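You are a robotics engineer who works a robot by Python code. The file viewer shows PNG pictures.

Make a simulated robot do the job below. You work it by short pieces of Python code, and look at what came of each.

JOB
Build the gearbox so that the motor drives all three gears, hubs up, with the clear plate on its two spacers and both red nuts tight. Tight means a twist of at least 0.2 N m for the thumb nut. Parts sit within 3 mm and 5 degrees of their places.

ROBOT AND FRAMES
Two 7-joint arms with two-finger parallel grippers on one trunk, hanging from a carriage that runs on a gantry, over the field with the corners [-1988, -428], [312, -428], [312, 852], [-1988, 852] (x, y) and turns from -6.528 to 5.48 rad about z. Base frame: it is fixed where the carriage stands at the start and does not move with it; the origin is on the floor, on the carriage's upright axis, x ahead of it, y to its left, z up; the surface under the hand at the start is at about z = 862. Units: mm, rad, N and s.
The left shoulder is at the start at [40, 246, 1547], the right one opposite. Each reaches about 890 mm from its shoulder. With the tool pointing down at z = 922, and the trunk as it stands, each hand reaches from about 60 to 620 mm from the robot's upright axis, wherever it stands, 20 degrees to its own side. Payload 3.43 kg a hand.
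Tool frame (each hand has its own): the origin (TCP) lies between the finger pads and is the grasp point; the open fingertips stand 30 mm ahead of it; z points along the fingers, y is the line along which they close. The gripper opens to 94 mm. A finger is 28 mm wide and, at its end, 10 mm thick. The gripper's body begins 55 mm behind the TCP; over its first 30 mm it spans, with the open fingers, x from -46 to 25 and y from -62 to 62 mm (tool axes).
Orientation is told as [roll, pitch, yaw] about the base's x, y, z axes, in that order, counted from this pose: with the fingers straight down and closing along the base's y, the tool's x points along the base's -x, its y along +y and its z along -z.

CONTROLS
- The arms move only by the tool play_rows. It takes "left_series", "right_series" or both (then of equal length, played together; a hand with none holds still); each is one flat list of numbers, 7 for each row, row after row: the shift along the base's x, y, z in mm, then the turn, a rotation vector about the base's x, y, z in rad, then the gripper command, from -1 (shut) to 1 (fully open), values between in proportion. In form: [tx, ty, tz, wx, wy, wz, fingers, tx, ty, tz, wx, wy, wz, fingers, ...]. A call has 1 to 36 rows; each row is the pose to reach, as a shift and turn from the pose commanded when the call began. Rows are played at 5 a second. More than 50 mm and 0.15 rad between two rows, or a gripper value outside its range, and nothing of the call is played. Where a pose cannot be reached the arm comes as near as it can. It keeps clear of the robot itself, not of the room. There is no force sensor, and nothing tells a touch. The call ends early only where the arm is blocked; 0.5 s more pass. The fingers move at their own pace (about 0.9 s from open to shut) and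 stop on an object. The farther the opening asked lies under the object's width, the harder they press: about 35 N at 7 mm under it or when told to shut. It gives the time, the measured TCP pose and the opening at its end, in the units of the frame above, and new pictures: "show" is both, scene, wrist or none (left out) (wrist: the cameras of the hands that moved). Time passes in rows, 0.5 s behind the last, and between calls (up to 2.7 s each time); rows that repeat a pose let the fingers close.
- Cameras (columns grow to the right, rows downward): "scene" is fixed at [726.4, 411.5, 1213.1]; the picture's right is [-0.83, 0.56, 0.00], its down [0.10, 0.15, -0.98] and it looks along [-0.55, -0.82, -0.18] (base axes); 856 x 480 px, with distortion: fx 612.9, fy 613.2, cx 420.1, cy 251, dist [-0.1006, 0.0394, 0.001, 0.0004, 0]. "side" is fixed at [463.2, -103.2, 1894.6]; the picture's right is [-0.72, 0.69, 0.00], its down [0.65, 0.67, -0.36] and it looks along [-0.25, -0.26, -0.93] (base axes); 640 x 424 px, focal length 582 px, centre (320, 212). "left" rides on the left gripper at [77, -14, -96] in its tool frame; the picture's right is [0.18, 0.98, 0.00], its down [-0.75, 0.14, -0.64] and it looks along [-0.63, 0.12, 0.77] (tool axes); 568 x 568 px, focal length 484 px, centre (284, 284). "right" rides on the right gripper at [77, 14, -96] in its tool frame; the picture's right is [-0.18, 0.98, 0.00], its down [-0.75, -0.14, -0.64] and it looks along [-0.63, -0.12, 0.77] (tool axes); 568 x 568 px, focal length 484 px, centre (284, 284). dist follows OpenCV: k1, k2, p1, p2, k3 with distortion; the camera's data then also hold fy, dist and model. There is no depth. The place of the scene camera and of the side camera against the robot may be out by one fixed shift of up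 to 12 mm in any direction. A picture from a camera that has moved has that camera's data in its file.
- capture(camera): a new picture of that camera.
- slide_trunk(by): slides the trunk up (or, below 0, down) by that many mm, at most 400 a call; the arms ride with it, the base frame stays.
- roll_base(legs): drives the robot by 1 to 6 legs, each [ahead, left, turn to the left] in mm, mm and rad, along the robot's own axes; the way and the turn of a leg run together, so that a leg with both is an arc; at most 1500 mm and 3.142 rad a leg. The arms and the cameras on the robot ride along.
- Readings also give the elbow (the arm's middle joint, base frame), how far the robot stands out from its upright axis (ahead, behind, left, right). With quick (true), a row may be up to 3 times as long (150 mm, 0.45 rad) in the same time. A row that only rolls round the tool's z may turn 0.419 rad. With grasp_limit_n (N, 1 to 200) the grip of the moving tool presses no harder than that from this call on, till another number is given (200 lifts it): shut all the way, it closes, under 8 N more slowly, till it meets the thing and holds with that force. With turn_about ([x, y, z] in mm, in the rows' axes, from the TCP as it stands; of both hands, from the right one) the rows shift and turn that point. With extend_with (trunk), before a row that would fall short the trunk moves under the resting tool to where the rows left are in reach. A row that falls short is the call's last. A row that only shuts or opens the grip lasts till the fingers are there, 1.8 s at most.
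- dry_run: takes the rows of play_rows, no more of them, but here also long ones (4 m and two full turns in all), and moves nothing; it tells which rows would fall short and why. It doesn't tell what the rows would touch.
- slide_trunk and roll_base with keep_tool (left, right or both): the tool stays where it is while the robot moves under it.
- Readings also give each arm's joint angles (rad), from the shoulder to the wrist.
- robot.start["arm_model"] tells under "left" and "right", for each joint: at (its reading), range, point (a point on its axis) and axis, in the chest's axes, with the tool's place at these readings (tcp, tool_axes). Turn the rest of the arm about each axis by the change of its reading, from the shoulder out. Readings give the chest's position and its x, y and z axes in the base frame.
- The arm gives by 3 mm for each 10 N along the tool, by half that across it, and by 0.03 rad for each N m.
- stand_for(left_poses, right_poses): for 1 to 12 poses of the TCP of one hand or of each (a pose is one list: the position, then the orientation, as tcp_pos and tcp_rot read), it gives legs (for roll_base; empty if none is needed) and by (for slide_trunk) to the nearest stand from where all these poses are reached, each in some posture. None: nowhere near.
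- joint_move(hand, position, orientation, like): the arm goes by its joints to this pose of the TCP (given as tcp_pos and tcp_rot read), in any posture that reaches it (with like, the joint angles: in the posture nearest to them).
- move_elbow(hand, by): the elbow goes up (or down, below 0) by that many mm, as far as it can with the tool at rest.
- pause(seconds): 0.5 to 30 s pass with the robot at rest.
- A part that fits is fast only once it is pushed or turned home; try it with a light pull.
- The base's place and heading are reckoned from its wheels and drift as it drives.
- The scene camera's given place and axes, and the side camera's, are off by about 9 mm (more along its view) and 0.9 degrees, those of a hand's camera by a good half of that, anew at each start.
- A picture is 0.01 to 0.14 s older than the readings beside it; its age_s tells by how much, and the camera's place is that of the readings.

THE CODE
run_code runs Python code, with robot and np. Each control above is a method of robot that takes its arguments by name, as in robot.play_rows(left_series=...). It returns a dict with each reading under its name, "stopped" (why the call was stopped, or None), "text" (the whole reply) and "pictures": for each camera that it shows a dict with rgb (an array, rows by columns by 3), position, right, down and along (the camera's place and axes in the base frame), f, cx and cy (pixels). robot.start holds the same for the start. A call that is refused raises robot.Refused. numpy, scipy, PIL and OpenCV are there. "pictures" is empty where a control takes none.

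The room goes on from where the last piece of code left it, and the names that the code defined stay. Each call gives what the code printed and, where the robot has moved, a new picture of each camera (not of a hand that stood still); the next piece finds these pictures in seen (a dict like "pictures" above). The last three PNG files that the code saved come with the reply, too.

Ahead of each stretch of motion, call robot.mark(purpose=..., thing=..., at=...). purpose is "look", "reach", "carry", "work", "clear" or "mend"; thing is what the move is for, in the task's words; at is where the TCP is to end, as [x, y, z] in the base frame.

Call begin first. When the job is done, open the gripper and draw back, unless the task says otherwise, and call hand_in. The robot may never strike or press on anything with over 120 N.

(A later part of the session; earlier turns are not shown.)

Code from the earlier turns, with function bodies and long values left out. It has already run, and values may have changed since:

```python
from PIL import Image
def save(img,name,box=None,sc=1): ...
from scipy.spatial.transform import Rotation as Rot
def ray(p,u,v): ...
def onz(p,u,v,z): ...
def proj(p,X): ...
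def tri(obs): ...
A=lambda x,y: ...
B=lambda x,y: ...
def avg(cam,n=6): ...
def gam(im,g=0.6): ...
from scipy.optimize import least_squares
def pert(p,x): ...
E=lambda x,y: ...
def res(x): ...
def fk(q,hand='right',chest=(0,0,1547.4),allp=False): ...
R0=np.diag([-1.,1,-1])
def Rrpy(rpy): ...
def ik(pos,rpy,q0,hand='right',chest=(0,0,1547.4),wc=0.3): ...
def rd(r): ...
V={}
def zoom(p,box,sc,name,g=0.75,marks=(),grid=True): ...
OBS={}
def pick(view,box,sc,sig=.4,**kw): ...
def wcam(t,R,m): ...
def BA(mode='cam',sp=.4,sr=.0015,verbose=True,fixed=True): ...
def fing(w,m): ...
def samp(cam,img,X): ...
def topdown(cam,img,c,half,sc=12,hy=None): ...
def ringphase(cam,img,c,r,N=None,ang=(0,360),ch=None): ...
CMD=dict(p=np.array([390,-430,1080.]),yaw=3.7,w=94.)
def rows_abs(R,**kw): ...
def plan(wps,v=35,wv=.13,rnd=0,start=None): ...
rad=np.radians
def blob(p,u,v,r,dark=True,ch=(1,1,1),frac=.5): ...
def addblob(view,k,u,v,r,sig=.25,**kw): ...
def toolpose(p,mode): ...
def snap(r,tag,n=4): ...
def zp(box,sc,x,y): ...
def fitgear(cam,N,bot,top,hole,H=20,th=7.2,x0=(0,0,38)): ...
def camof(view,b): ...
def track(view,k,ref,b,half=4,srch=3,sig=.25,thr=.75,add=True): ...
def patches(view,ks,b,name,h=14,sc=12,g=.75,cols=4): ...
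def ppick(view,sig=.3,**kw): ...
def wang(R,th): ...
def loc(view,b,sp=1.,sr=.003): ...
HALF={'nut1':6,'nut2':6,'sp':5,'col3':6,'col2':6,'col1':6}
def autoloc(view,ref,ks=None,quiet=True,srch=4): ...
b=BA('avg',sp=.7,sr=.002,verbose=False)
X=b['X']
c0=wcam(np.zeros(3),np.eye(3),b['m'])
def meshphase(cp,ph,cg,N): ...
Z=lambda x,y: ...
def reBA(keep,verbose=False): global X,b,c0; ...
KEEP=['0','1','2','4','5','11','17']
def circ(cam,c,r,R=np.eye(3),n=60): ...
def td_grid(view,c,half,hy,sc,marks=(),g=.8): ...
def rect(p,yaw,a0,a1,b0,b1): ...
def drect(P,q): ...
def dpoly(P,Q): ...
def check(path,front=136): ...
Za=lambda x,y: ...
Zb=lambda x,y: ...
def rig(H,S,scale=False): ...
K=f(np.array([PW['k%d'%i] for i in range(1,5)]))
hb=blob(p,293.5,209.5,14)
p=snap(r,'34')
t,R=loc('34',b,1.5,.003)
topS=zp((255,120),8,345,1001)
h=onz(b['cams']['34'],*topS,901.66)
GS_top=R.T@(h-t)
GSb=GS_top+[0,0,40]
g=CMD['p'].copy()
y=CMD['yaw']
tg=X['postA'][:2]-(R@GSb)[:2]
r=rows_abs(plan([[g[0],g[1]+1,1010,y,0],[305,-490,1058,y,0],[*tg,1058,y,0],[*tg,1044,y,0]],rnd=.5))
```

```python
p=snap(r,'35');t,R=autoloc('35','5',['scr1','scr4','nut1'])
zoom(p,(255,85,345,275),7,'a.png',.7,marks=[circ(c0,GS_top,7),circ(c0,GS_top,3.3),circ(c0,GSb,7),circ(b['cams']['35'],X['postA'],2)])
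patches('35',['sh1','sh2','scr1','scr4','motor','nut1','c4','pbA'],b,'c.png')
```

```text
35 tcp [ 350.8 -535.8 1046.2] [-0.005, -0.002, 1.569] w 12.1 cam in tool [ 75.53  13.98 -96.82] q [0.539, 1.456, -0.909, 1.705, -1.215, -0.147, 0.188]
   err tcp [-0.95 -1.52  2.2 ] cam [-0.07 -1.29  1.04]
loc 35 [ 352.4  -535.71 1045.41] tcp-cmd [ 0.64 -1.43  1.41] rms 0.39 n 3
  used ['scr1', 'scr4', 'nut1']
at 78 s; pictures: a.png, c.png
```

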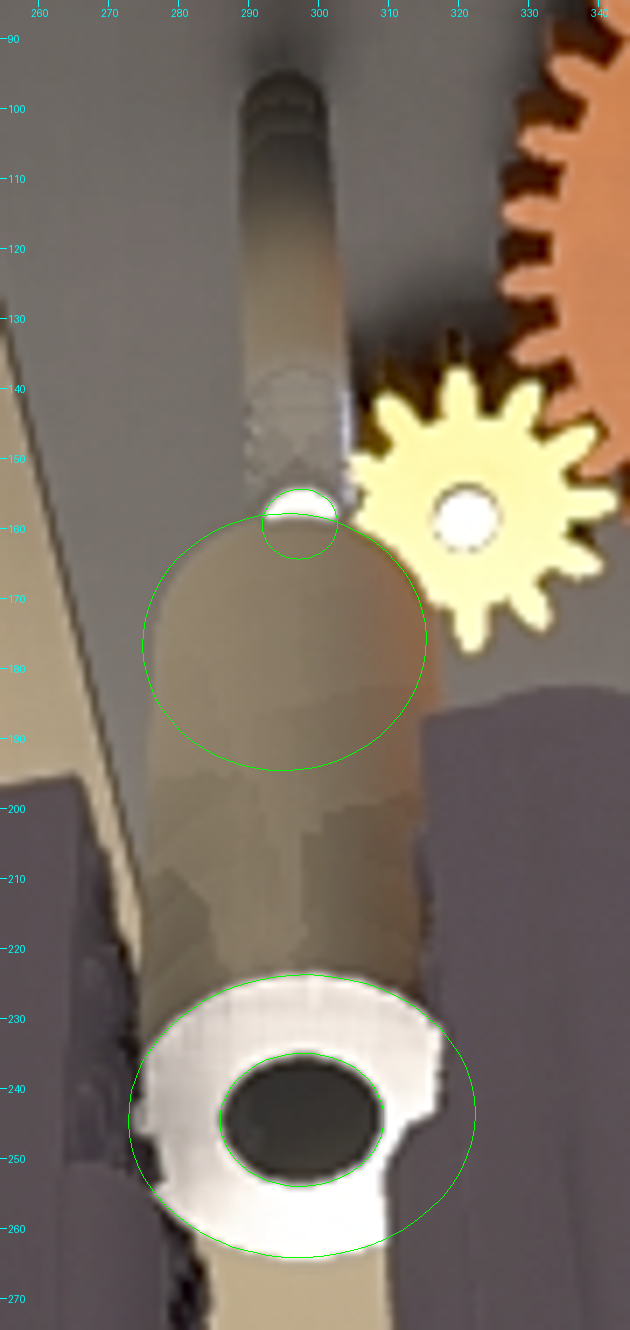

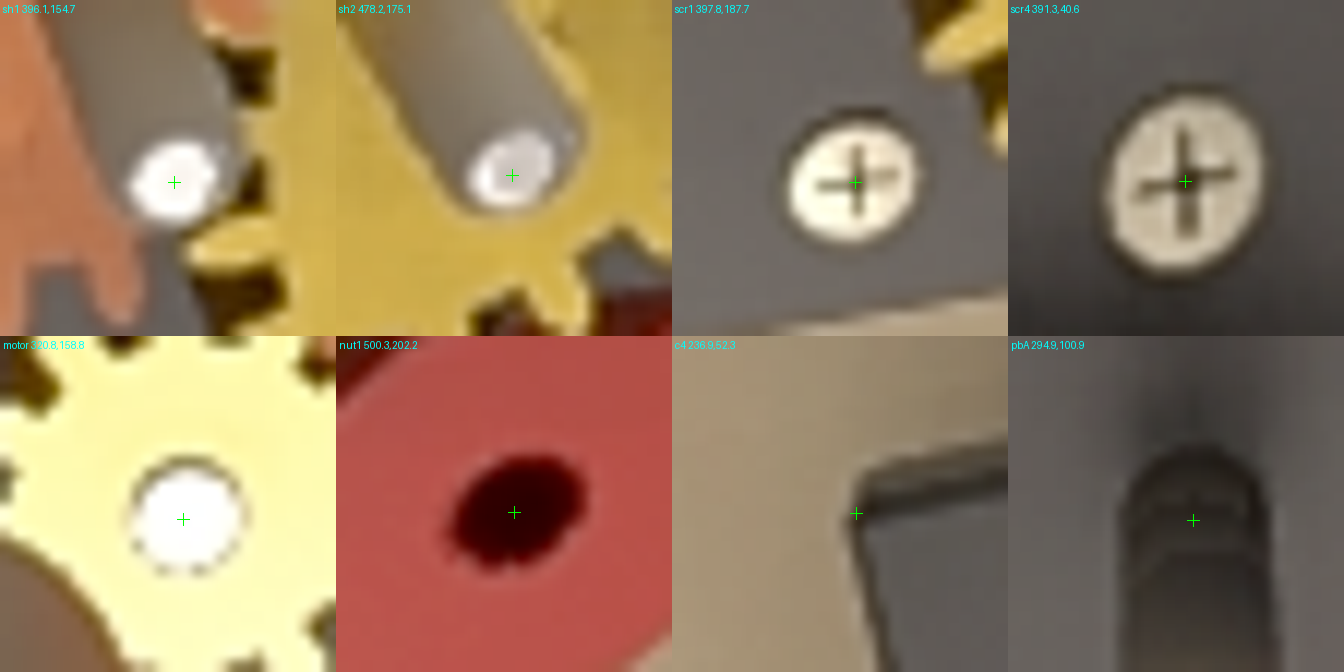

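```python
ppick('35',sh1=(174,181),sh2=(512,171),motor=(187,517));OBS['35']['nut1']=(*blob(p,500.3,202.2,10,ch=(1,0,0))[:2],.3)
t,R=loc('35',b,2,.003);GSb=GS_top+[0,.5,40];gb=t+R@GSb;d=X['postA']-gb;print(gb,d)
c=CMD['p']+[d[0],d[1],d[2]+2.5];y=CMD['yaw']
r=rows_abs([[*(c+[0,0,5]),y,0],[*c,y,0]])
p=snap(r,'36');t,R=autoloc('36','35');gb=t+R@GSb;d=X['postA']-gb;print(gb,d)
if np.abs(d[:2]).max()<1.5:
    c=CMD['p']+[d[0],d[1],0]
    r=rows_abs([[*(c-[0,0,k]),y,0] for k in(.5,2.5,5.5,9.5)])
    p=snap(r,'37');t,R=autoloc('37','36');print('bottom',t+R@GSb,blob(p,*topS,16),blob(V['35'],*topS,16))
    zoom(p,(255,85,345,275),7,'a.png',.7,marks=[circ(c0,GS_top,7),circ(c0,GS_top,3.3),circ(c0,GSb,7)])
```

```text
loc 35 [ 352.34 -535.69 1045.71] tcp-cmd [ 0.59 -1.41  1.71] rms 0.45 n 6
[ 352.1  -537.41  985.25] [ -0.32   1.41 -15.87]
t 79.2 cmd [ 351.43 -532.86 1030.63] 90.0 err [-1.83 -2.34  0.87] [-0.003, -0.002, -0.002] w 12.1 stopped None q [0.522, 1.438, -0.92, 1.688, -1.189, -0.161, 0.176]
36 tcp [ 349.6 -535.2 1031.5] [-0.003, -0.002, 1.569] w 12.1 cam in tool [ 75.33  12.97 -98.59] q [0.522, 1.438, -0.92, 1.688, -1.189, -0.161, 0.176]
   err tcp [-1.83 -2.34  0.87] cam [ 0.08 -1.72  1.62]
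loc 36 [ 350.8  -534.79 1032.56] tcp-cmd [-0.63 -1.92  1.93] rms 0.48 n 5
  used ['scr1', 'scr4', 'nut1', 'sh1', 'sh2']
[ 350.47 -536.59  972.1 ] [ 1.3   0.59 -2.72]
t 80.2 cmd [ 352.73 -532.27 1021.13] 90.0 err [-0.03 -2.33 -0.23] [-0.003, 0.001, -0.004] w 12.1 stopped None q [0.515, 1.417, -0.929, 1.663, -1.171, -0.169, 0.164]
37 tcp [ 352.7 -534.6 1020.9] [-0.003, 0.001, 1.567] w 12.1 cam in tool [ 74.96  15.22 -97.37] q [0.515, 1.417, -0.929, 1.663, -1.171, -0.169, 0.164]
   err tcp [-0.03 -2.33 -0.23] cam [-0.35 -1.17 -0.57]
loc 37 [ 352.61 -534.64 1023.19] tcp-cmd [-0.13 -2.37  2.06] rms 0.72 n 5
  used ['scr1', 'scr4', 'nut1', 'sh1', 'sh2']
bottom [ 352.33 -536.52  962.74] (np.float64(298.76), np.float64(244.9), np.float64(21.5)) (np.float64(298.81), np.float64(244.93), np.float64(21.49))
at 80 s; pictures: scene, right, side, a.png
```

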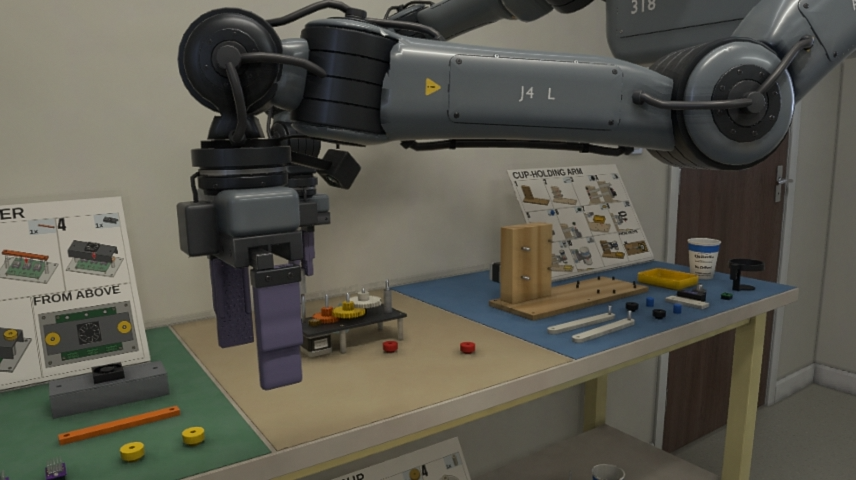

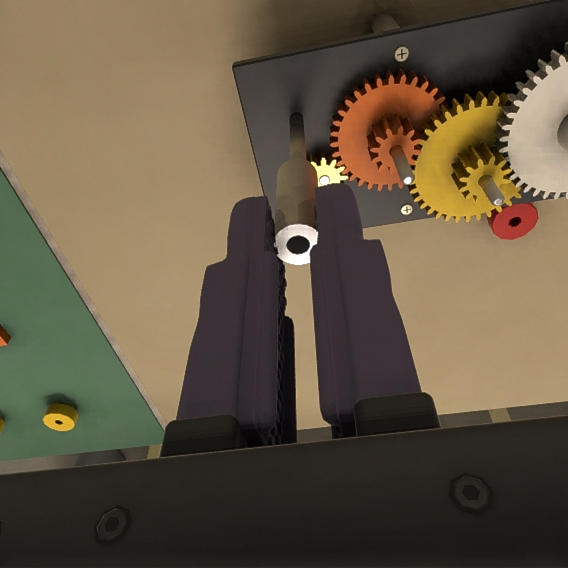

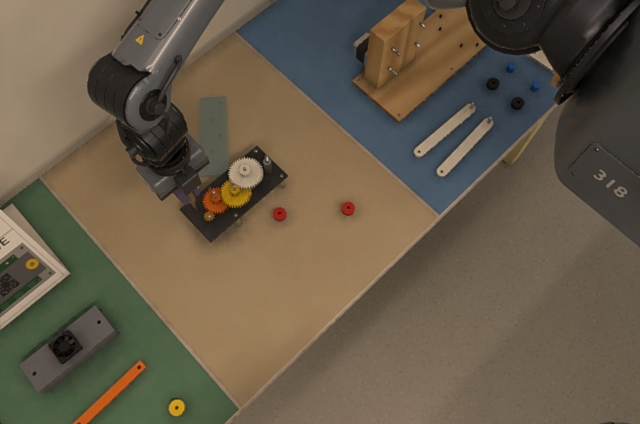

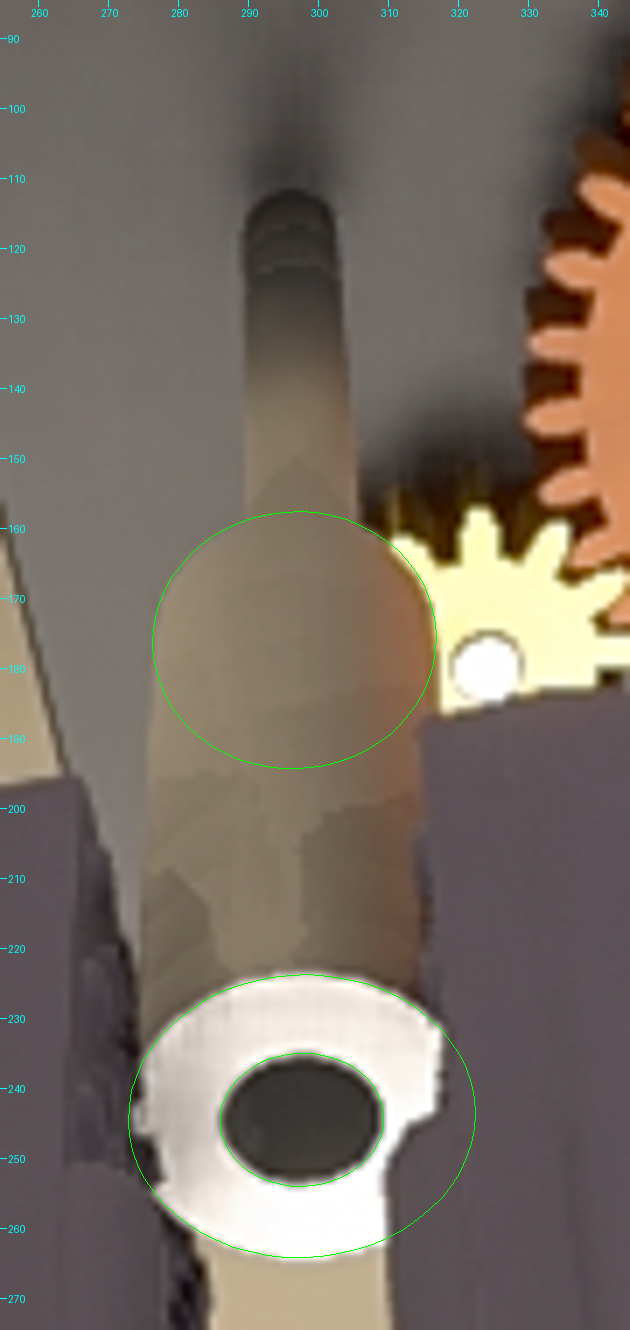

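```python
c=CMD['p']+[-.5,.4,0];y=CMD['yaw']
r=rows_abs([[*(c-[0,0,k]),y,0] for k in(5,14,25)])
p=snap(r,'38');t,R=autoloc('38','37');gb=t+R@GSb;print('bottom',gb)
if gb[2]<940:
    dz=gb[2]-910.0;c=CMD['p']+[*(X['postA']-gb)[:2]*.7,0]
    r=rows_abs([[*(c-[0,0,dz*k]),y,0] for k in(.3,.65,.9,1)])
    p=snap(r,'39');t,R=autoloc('39','38');print('bottom',t+R@GSb)
zoom(p,(200,90,400,370),4,'a.png',.7,marks=[circ(c0,GS_top,7),circ(c0,GSb,7)])
```

```text
t 81.2 cmd [ 352.23 -531.87  996.13] 90.0 err [ 0.67 -2.03  1.27] [0.0, 0.003, -0.002] w 12.0 stopped None q [0.56, 1.386, -1.028, 1.62, -1.117, -0.182, 0.147]
38 tcp [ 352.9 -533.9  997.4] [0.0, 0.003, 1.569] w 12.0 cam in tool [ 74.72  15.17 -96.98] q [0.56, 1.386, -1.028, 1.62, -1.117, -0.182, 0.147]
   err tcp [ 0.67 -2.03  1.27] cam [ 0.52 -0.59  0.58]
loc 38 [ 352.11 -533.77  997.75] tcp-cmd [-0.12 -1.9   1.63] rms 0.66 n 5
  used ['scr1', 'scr4', 'nut1', 'sh1', 'sh2']
bottom [ 351.81 -535.66  937.3 ]
t 82.2 cmd [ 352.21 -532.1   968.83] 90.0 err [-0.61 -0.6   1.67] [-0.002, 0.003, -0.002] w 12.0 stopped None q [0.532, 1.344, -1.047, 1.564, -1.065, -0.194, 0.112]
39 tcp [ 351.6 -532.7  970.5] [-0.002, 0.003, 1.569] w 12.0 cam in tool [ 76.52  13.97 -96.8 ] q [0.532, 1.344, -1.047, 1.564, -1.065, -0.194, 0.112]
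   err tcp [-0.61 -0.6   1.67] cam [ 0.33 -1.01  0.75]
loc 39 [ 352.03 -533.71  970.68] tcp-cmd [-0.18 -1.61  1.86] rms 0.27 n 3
  used ['scr1', 'scr4', 'sh1']
bottom [ 351.76 -535.99  910.24]
at 82 s; pictures: scene, right, side, a.png
```

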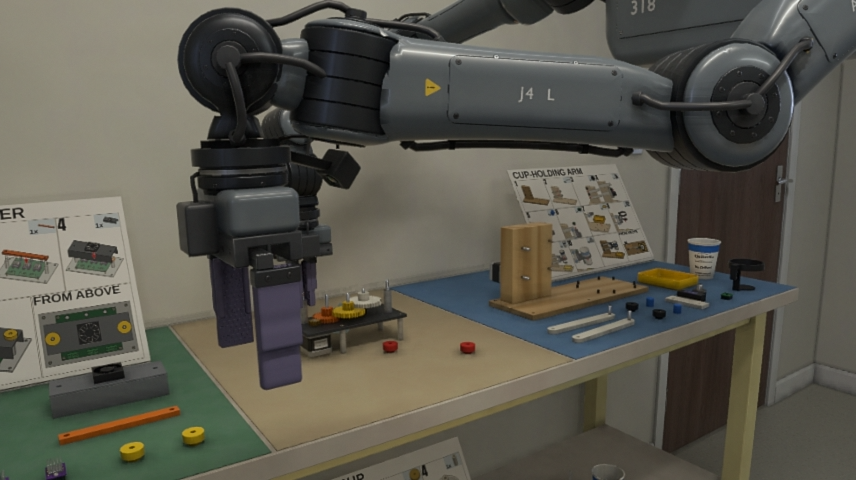

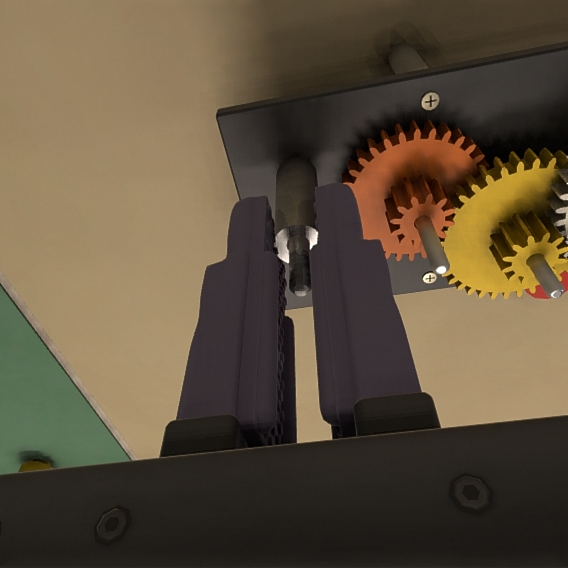

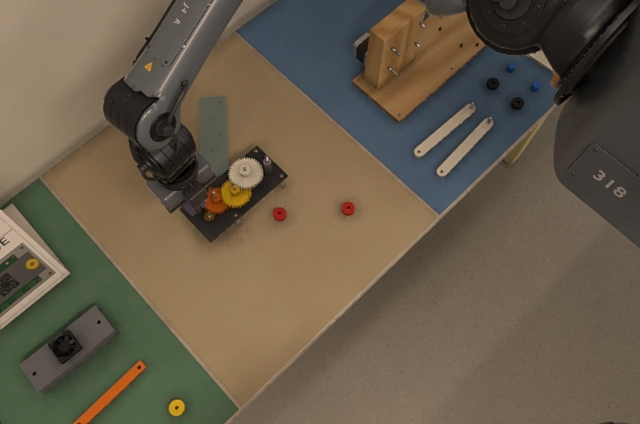

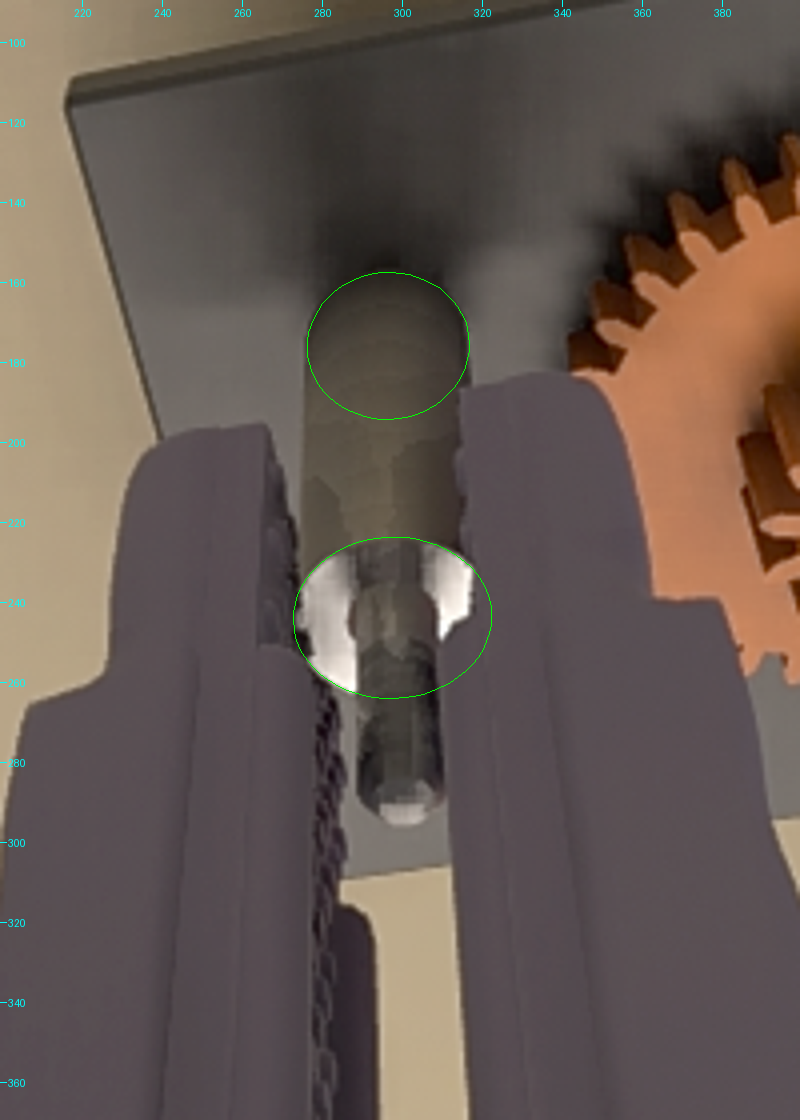

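```python
c=CMD['p'].copy();y=CMD['yaw']
robot.mark(purpose='clear',thing='second spacer',at=[c[0],c[1],1012])
r=rows_abs([[*c,y,21]])
robot.mark(purpose='reach',thing='clear plate',at=[215.7,-663.4,892])
r=rows_abs(plan([[c[0],c[1],1016,y,24],[320,-580,1018,rad(80),50],[215.7,-662.4,985,rad(52),74],[215.7,-662.4,928,rad(51),74]],rnd=.5))
```

```text
t 83.1 cmd [ 352.21 -532.1   968.83] 90.0 err [ 0.79 -1.3   0.47] [0.004, -0.001, -0.002] w 20.8 stopped None q [0.538, 1.335, -1.047, 1.552, -1.073, -0.19, 0.108]
t 85.5 cmd [ 215.7 -662.4  928. ] 51.0 err [-1.3 -0.7  0. ] [-0.004, -0.003, 0.001] w 73.7 stopped None q [0.288, 1.552, -1.26, 1.412, -0.6, 0.112, 0.597]
at 85 s; pictures: scene, right, side
```

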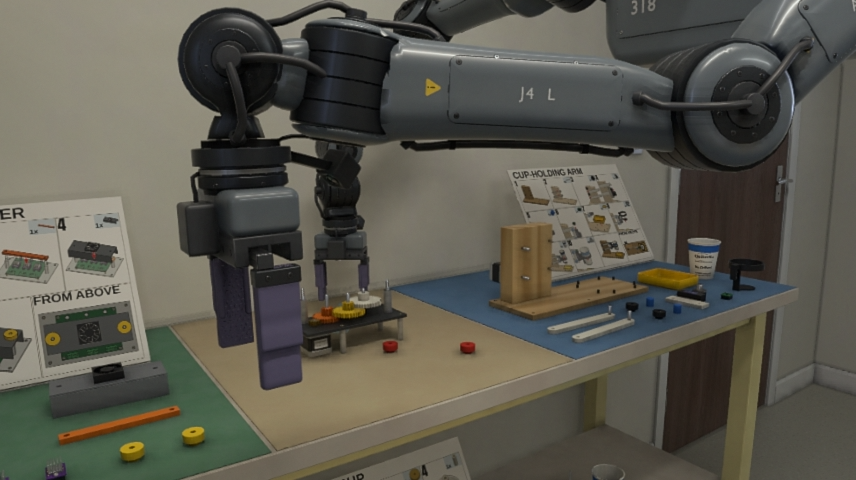

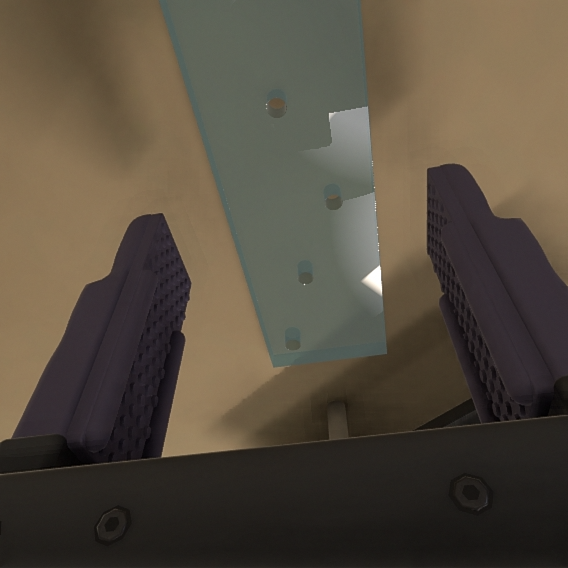

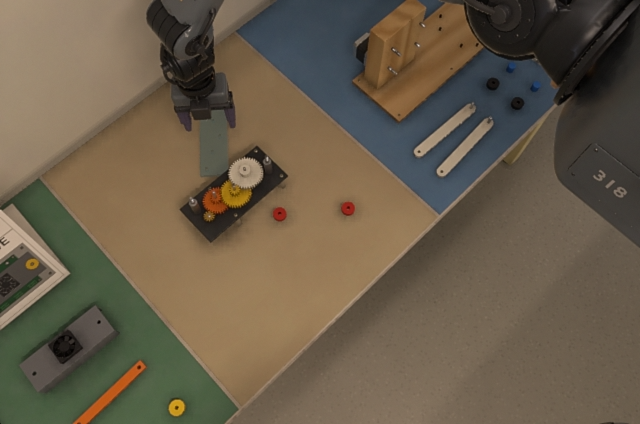

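```python
p=snap(r,'40');cam=camof('40',b);t,R=toolpose(p,'avg')
PM={**{'h%d'%(i+1):np.array(X[k][:2]) for i,k in enumerate(('postB','sh3','sh2','sh1','postA'))},**{'k%d'%(i+1):K[i] for i in range(4)}}
PCf=K.mean(0);print(PCf)
ob=dict(h2=(276,107),h3=(333.5,202),h4=(305.5,277.5),h5=(293,345),k4=(273,367),k3=(386.5,354))
Wd=np.array([onz(cam,*ob[k],869.7)[:2] for k in ob]);a,k_,f2=rig(np.array([PM[k] for k in ob]),Wd)
ctr=f2(PCf[None])[0];ay=a-rad(.1);print(np.degrees(ay),k_,ctr,f2(np.array([PM[k] for k in ob]))-Wd)
d=ctr-6*np.array([np.cos(ay),np.sin(ay)])-t[:2];print(d,t)
g=CMD['p']+[d[0],d[1],892.4-t[2]];y=ay
r=rows_abs([[g[0],g[1],g[2]+24,y,71],[g[0],g[1],g[2]+8,y,68],[g[0],g[1],g[2]+1.5,y,66],[*g,y,64],[*g,y,0]])
p=snap(r,'41');zoom(p,(130,0,430,450),3,'a.png',.7)
```

```text
40 tcp [ 214.4 -663.1  928. ] [-0.004, -0.003, 0.891] w 73.7 cam in tool [ 75.81  14.85 -98.49] q [0.288, 1.552, -1.26, 1.412, -0.6, 0.112, 0.597]
   err tcp [-1.3 -0.7  0. ] cam [-0.54 -0.17  0.59]
[ 277.87 -520.86]
50.989946911932506 0.9957002890217 [ 219.44 -658.15] [[-0.2  -0.22]
 [-0.16  0.05]
 [ 0.08  0.08]
 [ 0.02 -0.3 ]
 [ 0.56  0.19]
 [-0.3   0.2 ]]
[0.89 0.03] [ 214.78 -662.84  928.3 ]
t 87.7 cmd [ 216.59 -662.37  892.1 ] 51.0 err [ 1.31 -1.23 -0.7 ] [0.001, -0.001, 0.0] w 53.5 stopped None q [0.278, 1.445, -1.264, 1.292, -0.586, 0.113, 0.56]
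41 tcp [ 217.9 -663.6  891.4] [0.001, -0.001, 0.89] w 53.5 cam in tool [ 76.45  17.24 -98.46] q [0.278, 1.445, -1.264, 1.292, -0.586, 0.113, 0.56]
   err tcp [ 1.31 -1.23 -0.7 ] cam [ 0.06  0.24 -0.03]
at 88 s; pictures: scene, right, side, a.png
```

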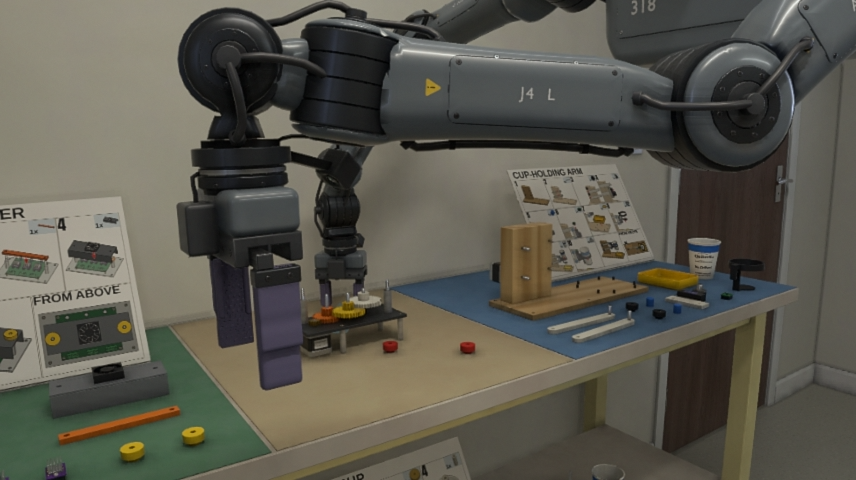

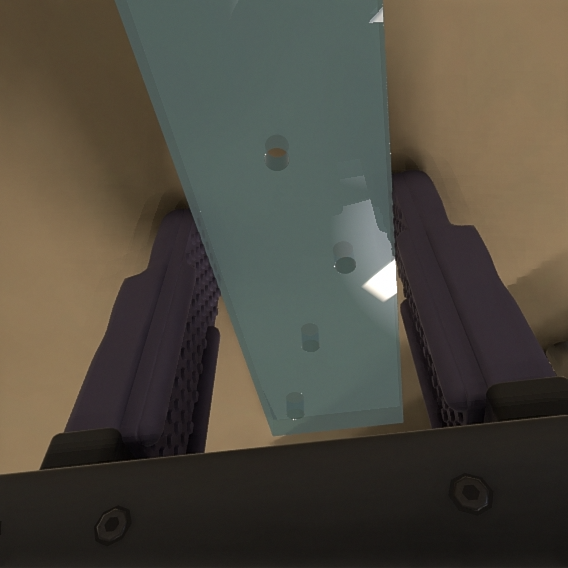

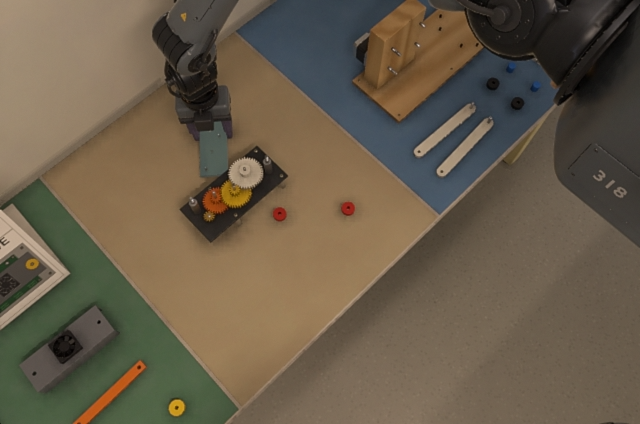

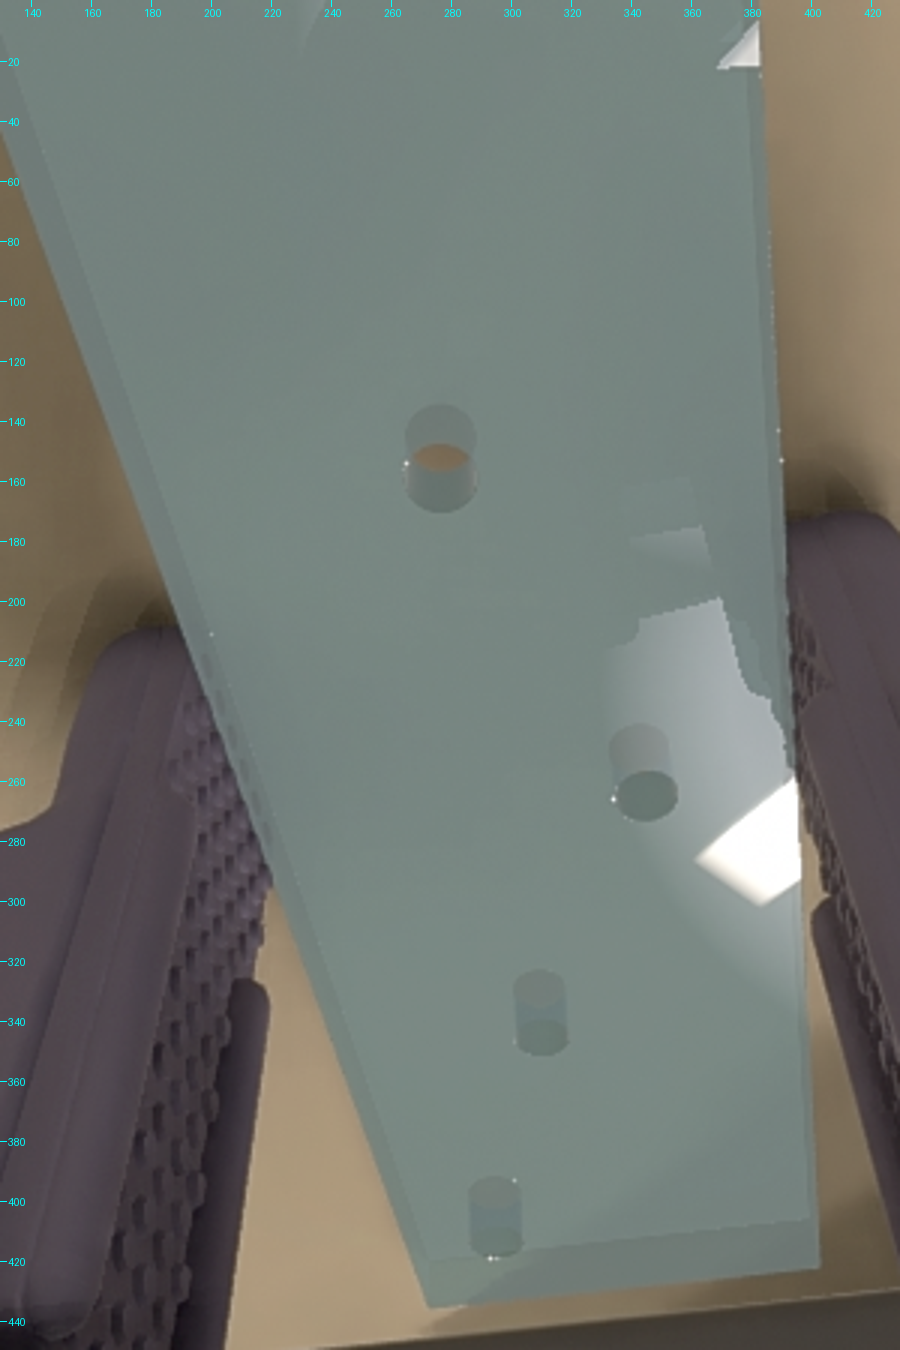

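```python
g=CMD['p'].copy();y=CMD['yaw']
robot.mark(purpose='carry',thing='clear plate',at=[271.5,-521,980.5])
r=rows_abs(plan([[g[0]-1,g[1]-3,950,y,0],[g[0]+3,g[1]+3,1015,rad(44),0],[268,-530,1022,rad(3),0],[271.5,-520.5,1020,0,0],[271.5,-520.5,1006,0,0]],rnd=.5,v=30,wv=.11))
```

```text
t 90.8 cmd [ 271.5 -520.5 1006. ] 0.0 err [ 2.  -1.1 -0.3] [-0.002, -0.003, 0.003] w 53.5 stopped None q [0.421, 1.614, -1.103, 1.901, -0.902, -0.171, 1.81]
at 91 s; pictures: scene, right, side
```

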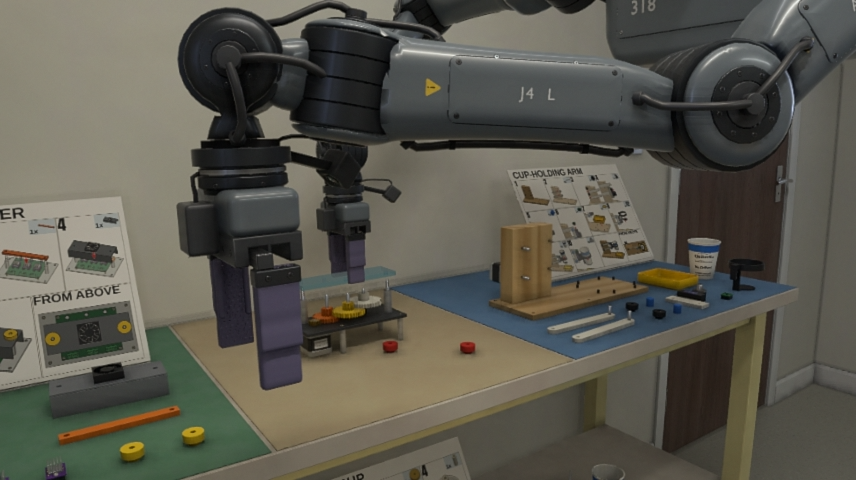

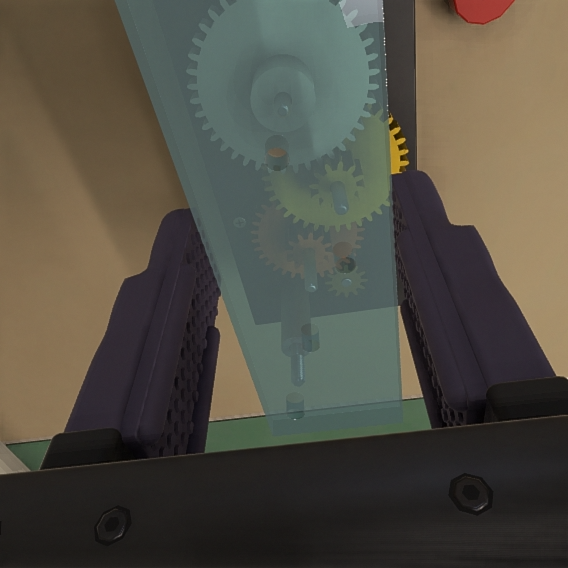

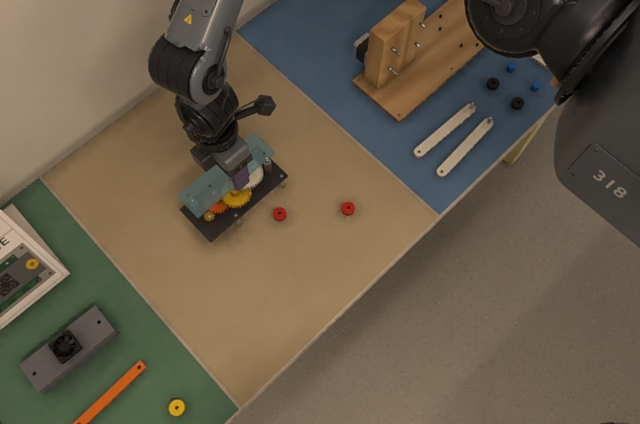

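```python
p=snap(r,'42',n=6)
def enh(p,box,sc,name=None,marks=(),lo=1,hi=99.3):
    a=p['rgb'][box[1]:box[3],box[0]:box[2]].astype(float);l=np.percentile(a,lo,axis=(0,1));h=np.percentile(a,hi,axis=(0,1))
    q=dict(p);q['rgb']=np.clip((p['rgb']-l)/(h-l)*255,0,255).astype(np.uint8)
    zoom(q,box,sc,name or '/tmp/t.png',1,marks=marks);return np.array(Image.open(name or '/tmp/t.png'))
cam=camof('42',b)
mk=[proj(cam,X[k]) for k in('sh1','sh2','sh3','postA','scr4','motor','c4')]
enh(p,(250,80,370,230),9,'a.png',mk);enh(p,(230,210,370,340),9,'b.png',mk);enh(p,(255,315,345,440),10,'c.png',mk)
```

```text
42 tcp [ 273.5 -521.6 1005.7] [-0.002, -0.003, 0.003] w 53.5 cam in tool [ 77.36  16.14 -97.36] q [0.421, 1.614, -1.103, 1.901, -0.902, -0.171, 1.81]
   err tcp [ 2.  -1.1 -0.3] cam [ 2.47  0.07 -0.79]
at 91 s; pictures: a.png, b.png, c.png
```

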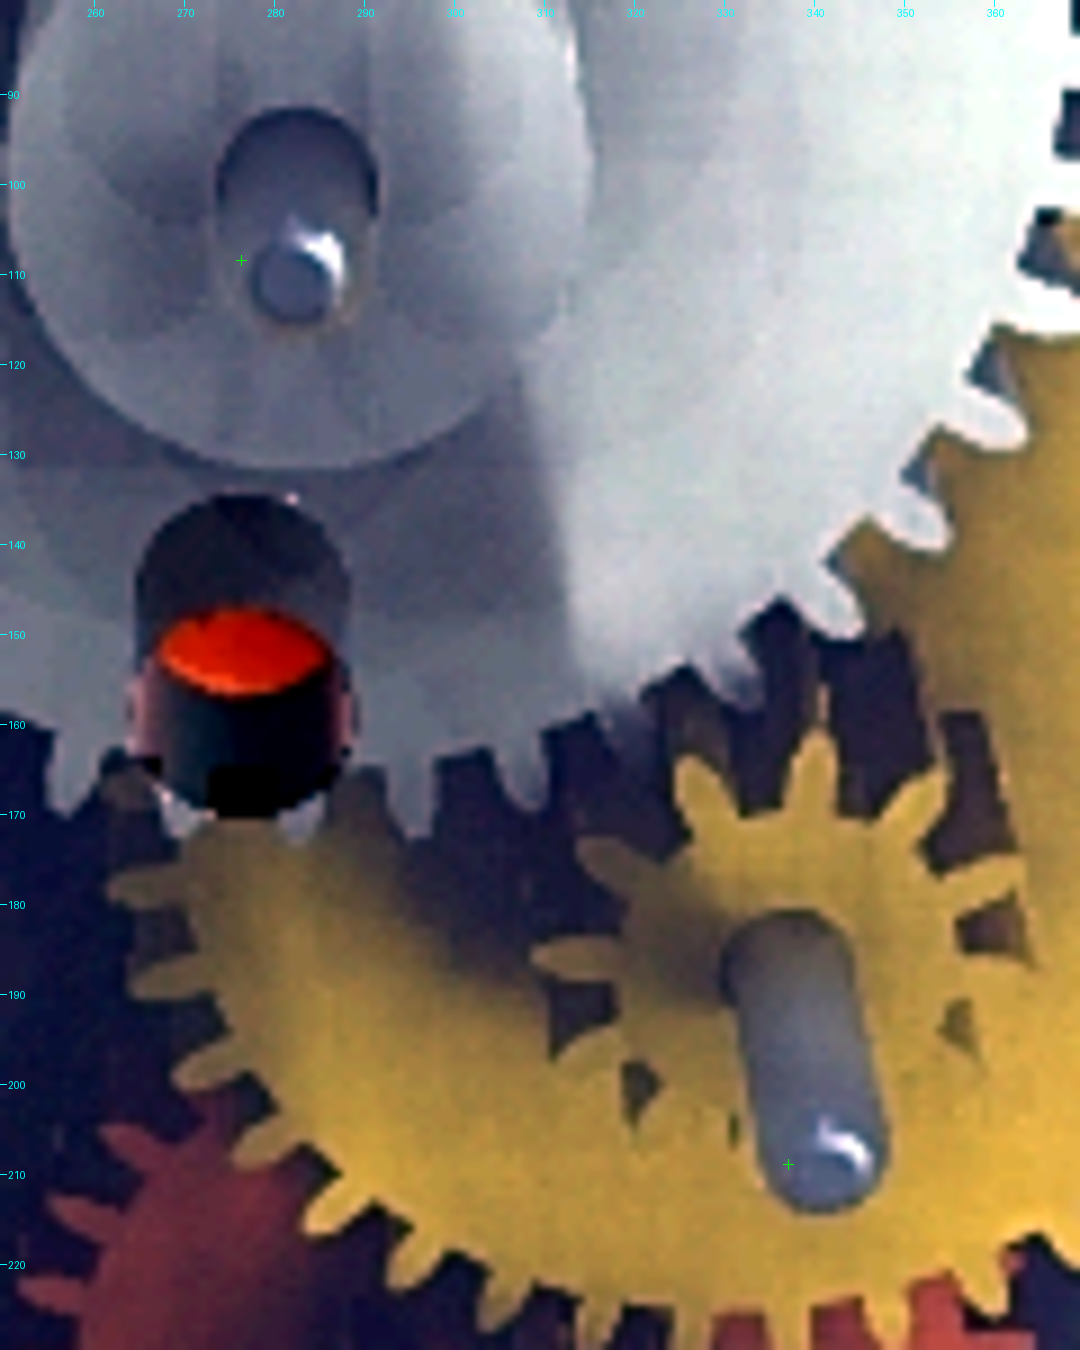

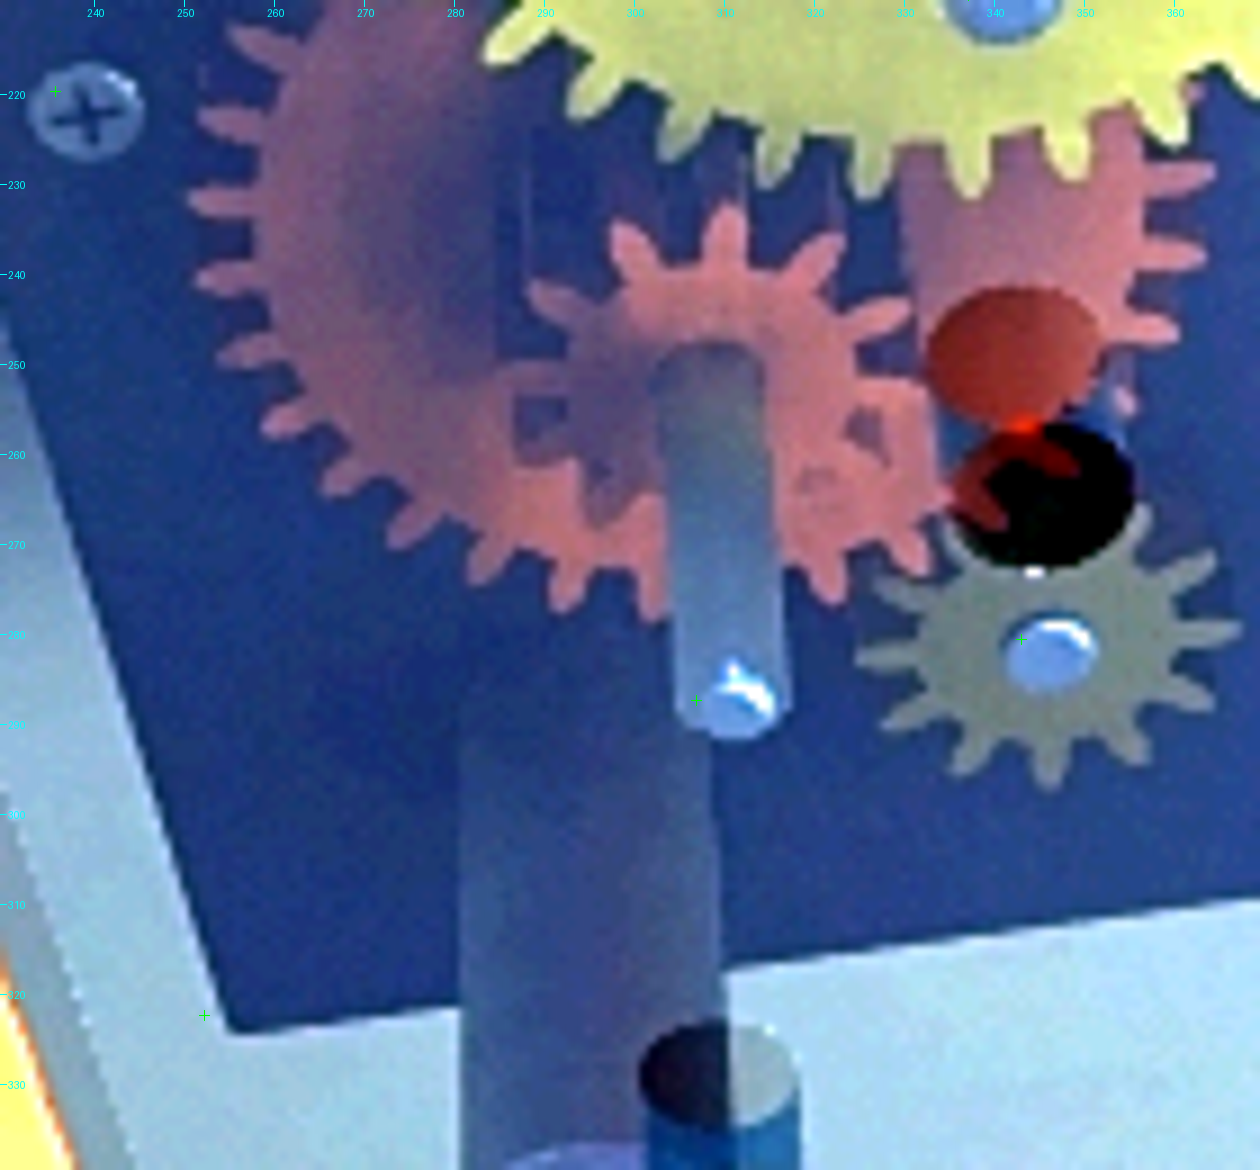

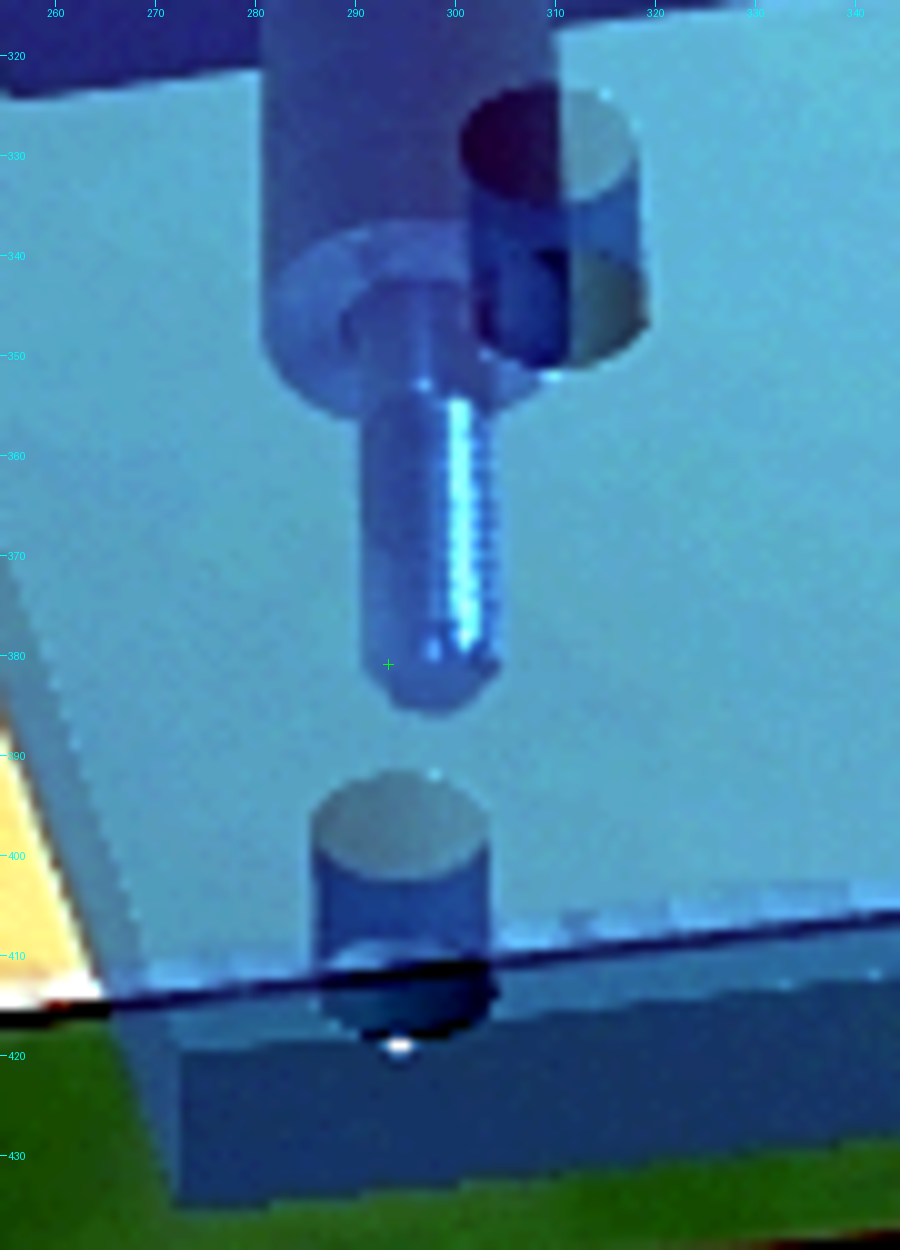

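```python
pick('42',(250,80),9,sig=.3,sh3=(290,283),sh2=(822,1175))
pick('42',(230,210),9,sig=.3,scr4=(87,113),sh1=(733,708),motor=(1049,654));pick('42',(230,210),9,sig=.5,c4=(229,1037))
pick('42',(255,315),10,sig=.35,postA=(437,686))
KEEP+=['35','42','33'];reBA(KEEP,True)
Za=lambda x,y:zp((250,80),9,x,y);Zb=lambda x,y:zp((230,210),9,x,y);Zc=lambda x,y:zp((255,315),10,x,y)
PO={('h2',0):Za(243,594),('h2',8):Za(243,713),('h3',0):Zb(1014,359),('h3',8):Zb(1044,495),('h4',0):Zc(548,143),('h4',8):Zc(559,311),('h5',0):Zc(400,825),('h5',8):Zc(406,990)}
PM.update({'h%d'%(i+1):np.array(X[k][:2]) for i,k in enumerate(('postB','sh3','sh2','sh1','postA'))})
PCf=np.mean([PM['h%d'%i] for i in range(1,6)],0)
def fitplate(PO):
    L=np.array([[*(PM[k]-PCf),h] for k,h in PO]);ob=np.array(list(PO.values()))
    Rm=lambda x:R0@Rot.from_rotvec(x[3:6]).as_matrix()
    f=lambda x:np.r_[((proj(c0,x[:3]+L*[1,1,x[6]]@Rm(x).T)-ob)/.25).ravel(),x[3]/.005,x[4]/.01,(x[6]-1)/.03]
    o=least_squares(f,[-6,0,30,0,0,0,1]);x=o.x;print('plate in tool',x[:3],np.degrees(x[3:6]),'th',8*x[6],'res',o.fun[:-3].reshape(-1,2).T*.25);return x[:3],Rm(x)
Pt,PR=fitplate(PO)
def plate_err(view):
    t,R=b['tp'][view];out=[]
    for i,k in enumerate(('postB','sh3','sh2','sh1','postA')):
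        w=t+R@(Pt+PR@[*(PM['h%d'%(i+1)]-PCf),0]);out.append(X[k]-w)
    Rw=R@PR;rv=Rot.from_matrix(Rw).as_rotvec();o=np.array(out);print('to B',o[0],'to A',o[4],'plate rot deg',np.degrees(rv),'bottom z',(t+R@Pt)[2])
    return o,rv
o,rv=plate_err('42')
```

```text
avg cost 47.5 mount [ 4.39 -3.11  5.06] [-0.01 -0.52  0.14] 0.0002 +- [0.32 0.28 0.49] [0.06 0.07 0.14]
1 rms 0.21 {}
0 rms 0.17 {}
sc rms 0.48 {}
sd rms 0.39 {}
2 rms 0.07 {}
4 rms 0.18 {}
5 rms 0.17 {}
11 rms 0.10 {}
17 rms 0.14 {}
24 rms 0.14 {}
33 rms 0.05 {}
35 rms 0.11 {}
42 rms 0.19 {}
1 [ 0.56 -0.19  0.17] [-0.29 -0.02  0.89]
0 [-0.22 -0.2  -0.13] [-0.45  1.07  0.59]
2 [-0.66  0.42  0.82] [-0.22  0.64  0.34]
4 [-1.   -0.33  0.05] [-0.61  0.51 -0.2 ]
5 [ 0.19 -0.06 -1.12] [-0.54  1.23  0.31]
11 [ 0.05  0.31 -0.2 ] [ 0.27 -0.13 -0.23]
17 [-0.23  0.52  1.19] [ 2.01 -0.17 -0.02]
24 [ 0.8   0.42 -0.22] [-0.11  0.18 -0.02]
33 [ 0.47 -0.37 -0.77] [0.25 0.69 0.02]
35 [0.71 0.33 0.05] [ 1.31 -1.67 -0.14]
42 [-0.84 -1.02  0.15] [ 1.15  2.07 -1.53]
c1 [ 372.87 -474.45  910.04] [0.32 0.34 0.6 ]
c2 [ 184.53 -473.94  910.06] [0.52 0.46 0.6 ]
c3 [ 184.53 -561.04  910.04] [0.56 0.49 0.6 ]
c4 [ 373.14 -561.41  910.06] [0.45 0.41 0.6 ]
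col1 [ 313.58 -523.61  911.75] [0.3  0.27 0.68]
col2 [ 280.75 -508.31  919.99] [0.31 0.28 0.7 ]
col3 [ 243.81 -521.66  927.86] [0.36 0.31 0.58]
matA [ 519.56 -821.77  862.51] [2.68 4.36 1.85]
matB [  18.   -817.48  862.2 ] [3.62 4.54 1.88]
matC [ 520.66 -229.78  861.31] [1.84 2.61 1.68]
matD [  20.27 -232.87  862.25] [1.83 1.59 1.29]
motor [ 343.86 -509.63  919.8 ] [0.29 0.28 0.57]
nut1 [ 240.2  -439.32  877.26] [0.38 0.36 0.64]
nut2 [ 139.37 -358.23  877.44] [0.74 0.72 0.81]
orange [ 379.5  -423.34  881.54] [0.41 0.37 0.86]
pbA [ 351.81 -535.67  910.08] [0.32 0.3  0.6 ]
pbB [ 203.63 -505.56  910.05] [0.46 0.38 0.6 ]
plA [ 121.2  -651.45  870.08] [1.21 0.9  1.19]
plB [ 168.91 -625.45  862.49] [0.89 0.69 1.09]
postA [ 351.8  -535.62  969.87] [0.31 0.29 0.51]
postB [ 203.62 -505.54  969.81] [0.45 0.37 0.52]
scr1 [ 306.82 -481.54  910.96] [0.28 0.27 0.56]
scr2 [ 193.74 -481.52  910.92] [0.45 0.4  0.57]
scr3 [ 193.76 -553.54  910.92] [0.48 0.42 0.57]
scr4 [ 306.73 -553.54  910.94] [0.32 0.29 0.57]
sh1 [ 313.54 -523.59  955.71] [0.29 0.26 0.51]
sh2 [ 280.75 -508.31  955.72] [0.3  0.27 0.51]
sh3 [ 243.81 -521.64  955.79] [0.35 0.31 0.51]
sp [ 199.12 -370.34  901.79] [0.63 0.64 0.76]
white [ 452.96 -513.35  881.94] [0.44 0.53 1.  ]
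yellow [ 466.57 -369.07  881.78] [0.69 0.63 1.22]
plate in tool [-6.84  1.54 29.46] [-0.3   0.22 -0.11] th 7.810056722406207 res [[ 0.09 -0.06  0.27 -0.46  0.17  0.15 -0.   -0.14]
 [-0.16  0.14 -0.27  0.35  0.08 -0.29  0.16 -0.01]]
to B [-1.07  1.44 -6.51] to A [-1.03  1.65 -6.14] plate rot deg [-0.3   0.18 -0.08] bottom z 976.1507056158384
at 91 s; pictures: none, as the robot has not moved
```

```python
d=(o[0]+o[4])/2;c=CMD['p']+[d[0],d[1],d[2]+2.2];y=CMD['yaw']-rv[2]
r=rows_abs([[*(c+[0,0,2]),y,0],[*c,y,0]])
HALF.update(c4=5,postA=3.5)
p=snap(r,'43');t,R=autoloc('43','42',['sh1','sh2','sh3','scr4','motor','c4','postA']);o,rv=plate_err('43')
enh(p,(255,315,345,440),8,'a.png',[circ(b['cams']['43'],X['postA'],2)]+[PO[k] for k in PO])
```

```text
t 91.4 cmd [ 270.45 -518.96 1001.87] 0.1 err [-0.65 -1.74 -0.07] [-0.002, -0.003, 0.002] w 53.5 stopped None q [0.414, 1.611, -1.11, 1.902, -0.89, -0.176, 1.808]
43 tcp [ 269.8 -520.7 1001.8] [-0.002, -0.003, 0.003] w 53.5 cam in tool [ 77.56  14.94 -98.26] q [0.414, 1.611, -1.11, 1.902, -0.89, -0.176, 1.808]
   err tcp [-0.65 -1.74 -0.07] cam [-0.3  -1.76  0.39]
loc 43 [ 270.03 -519.91 1002.55] tcp-cmd [-0.42 -0.95  0.67] rms 0.62 n 7
  used ['sh1', 'sh2', 'sh3', 'scr4', 'motor', 'c4', 'postA']
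to B [ 1.71 -0.59 -3.2 ] to A [ 1.73 -0.47 -3.38] plate rot deg [-0.4  -0.01 -0.05] bottom z 973.1151765498993
at 91 s; pictures: scene, right, side, a.png
```

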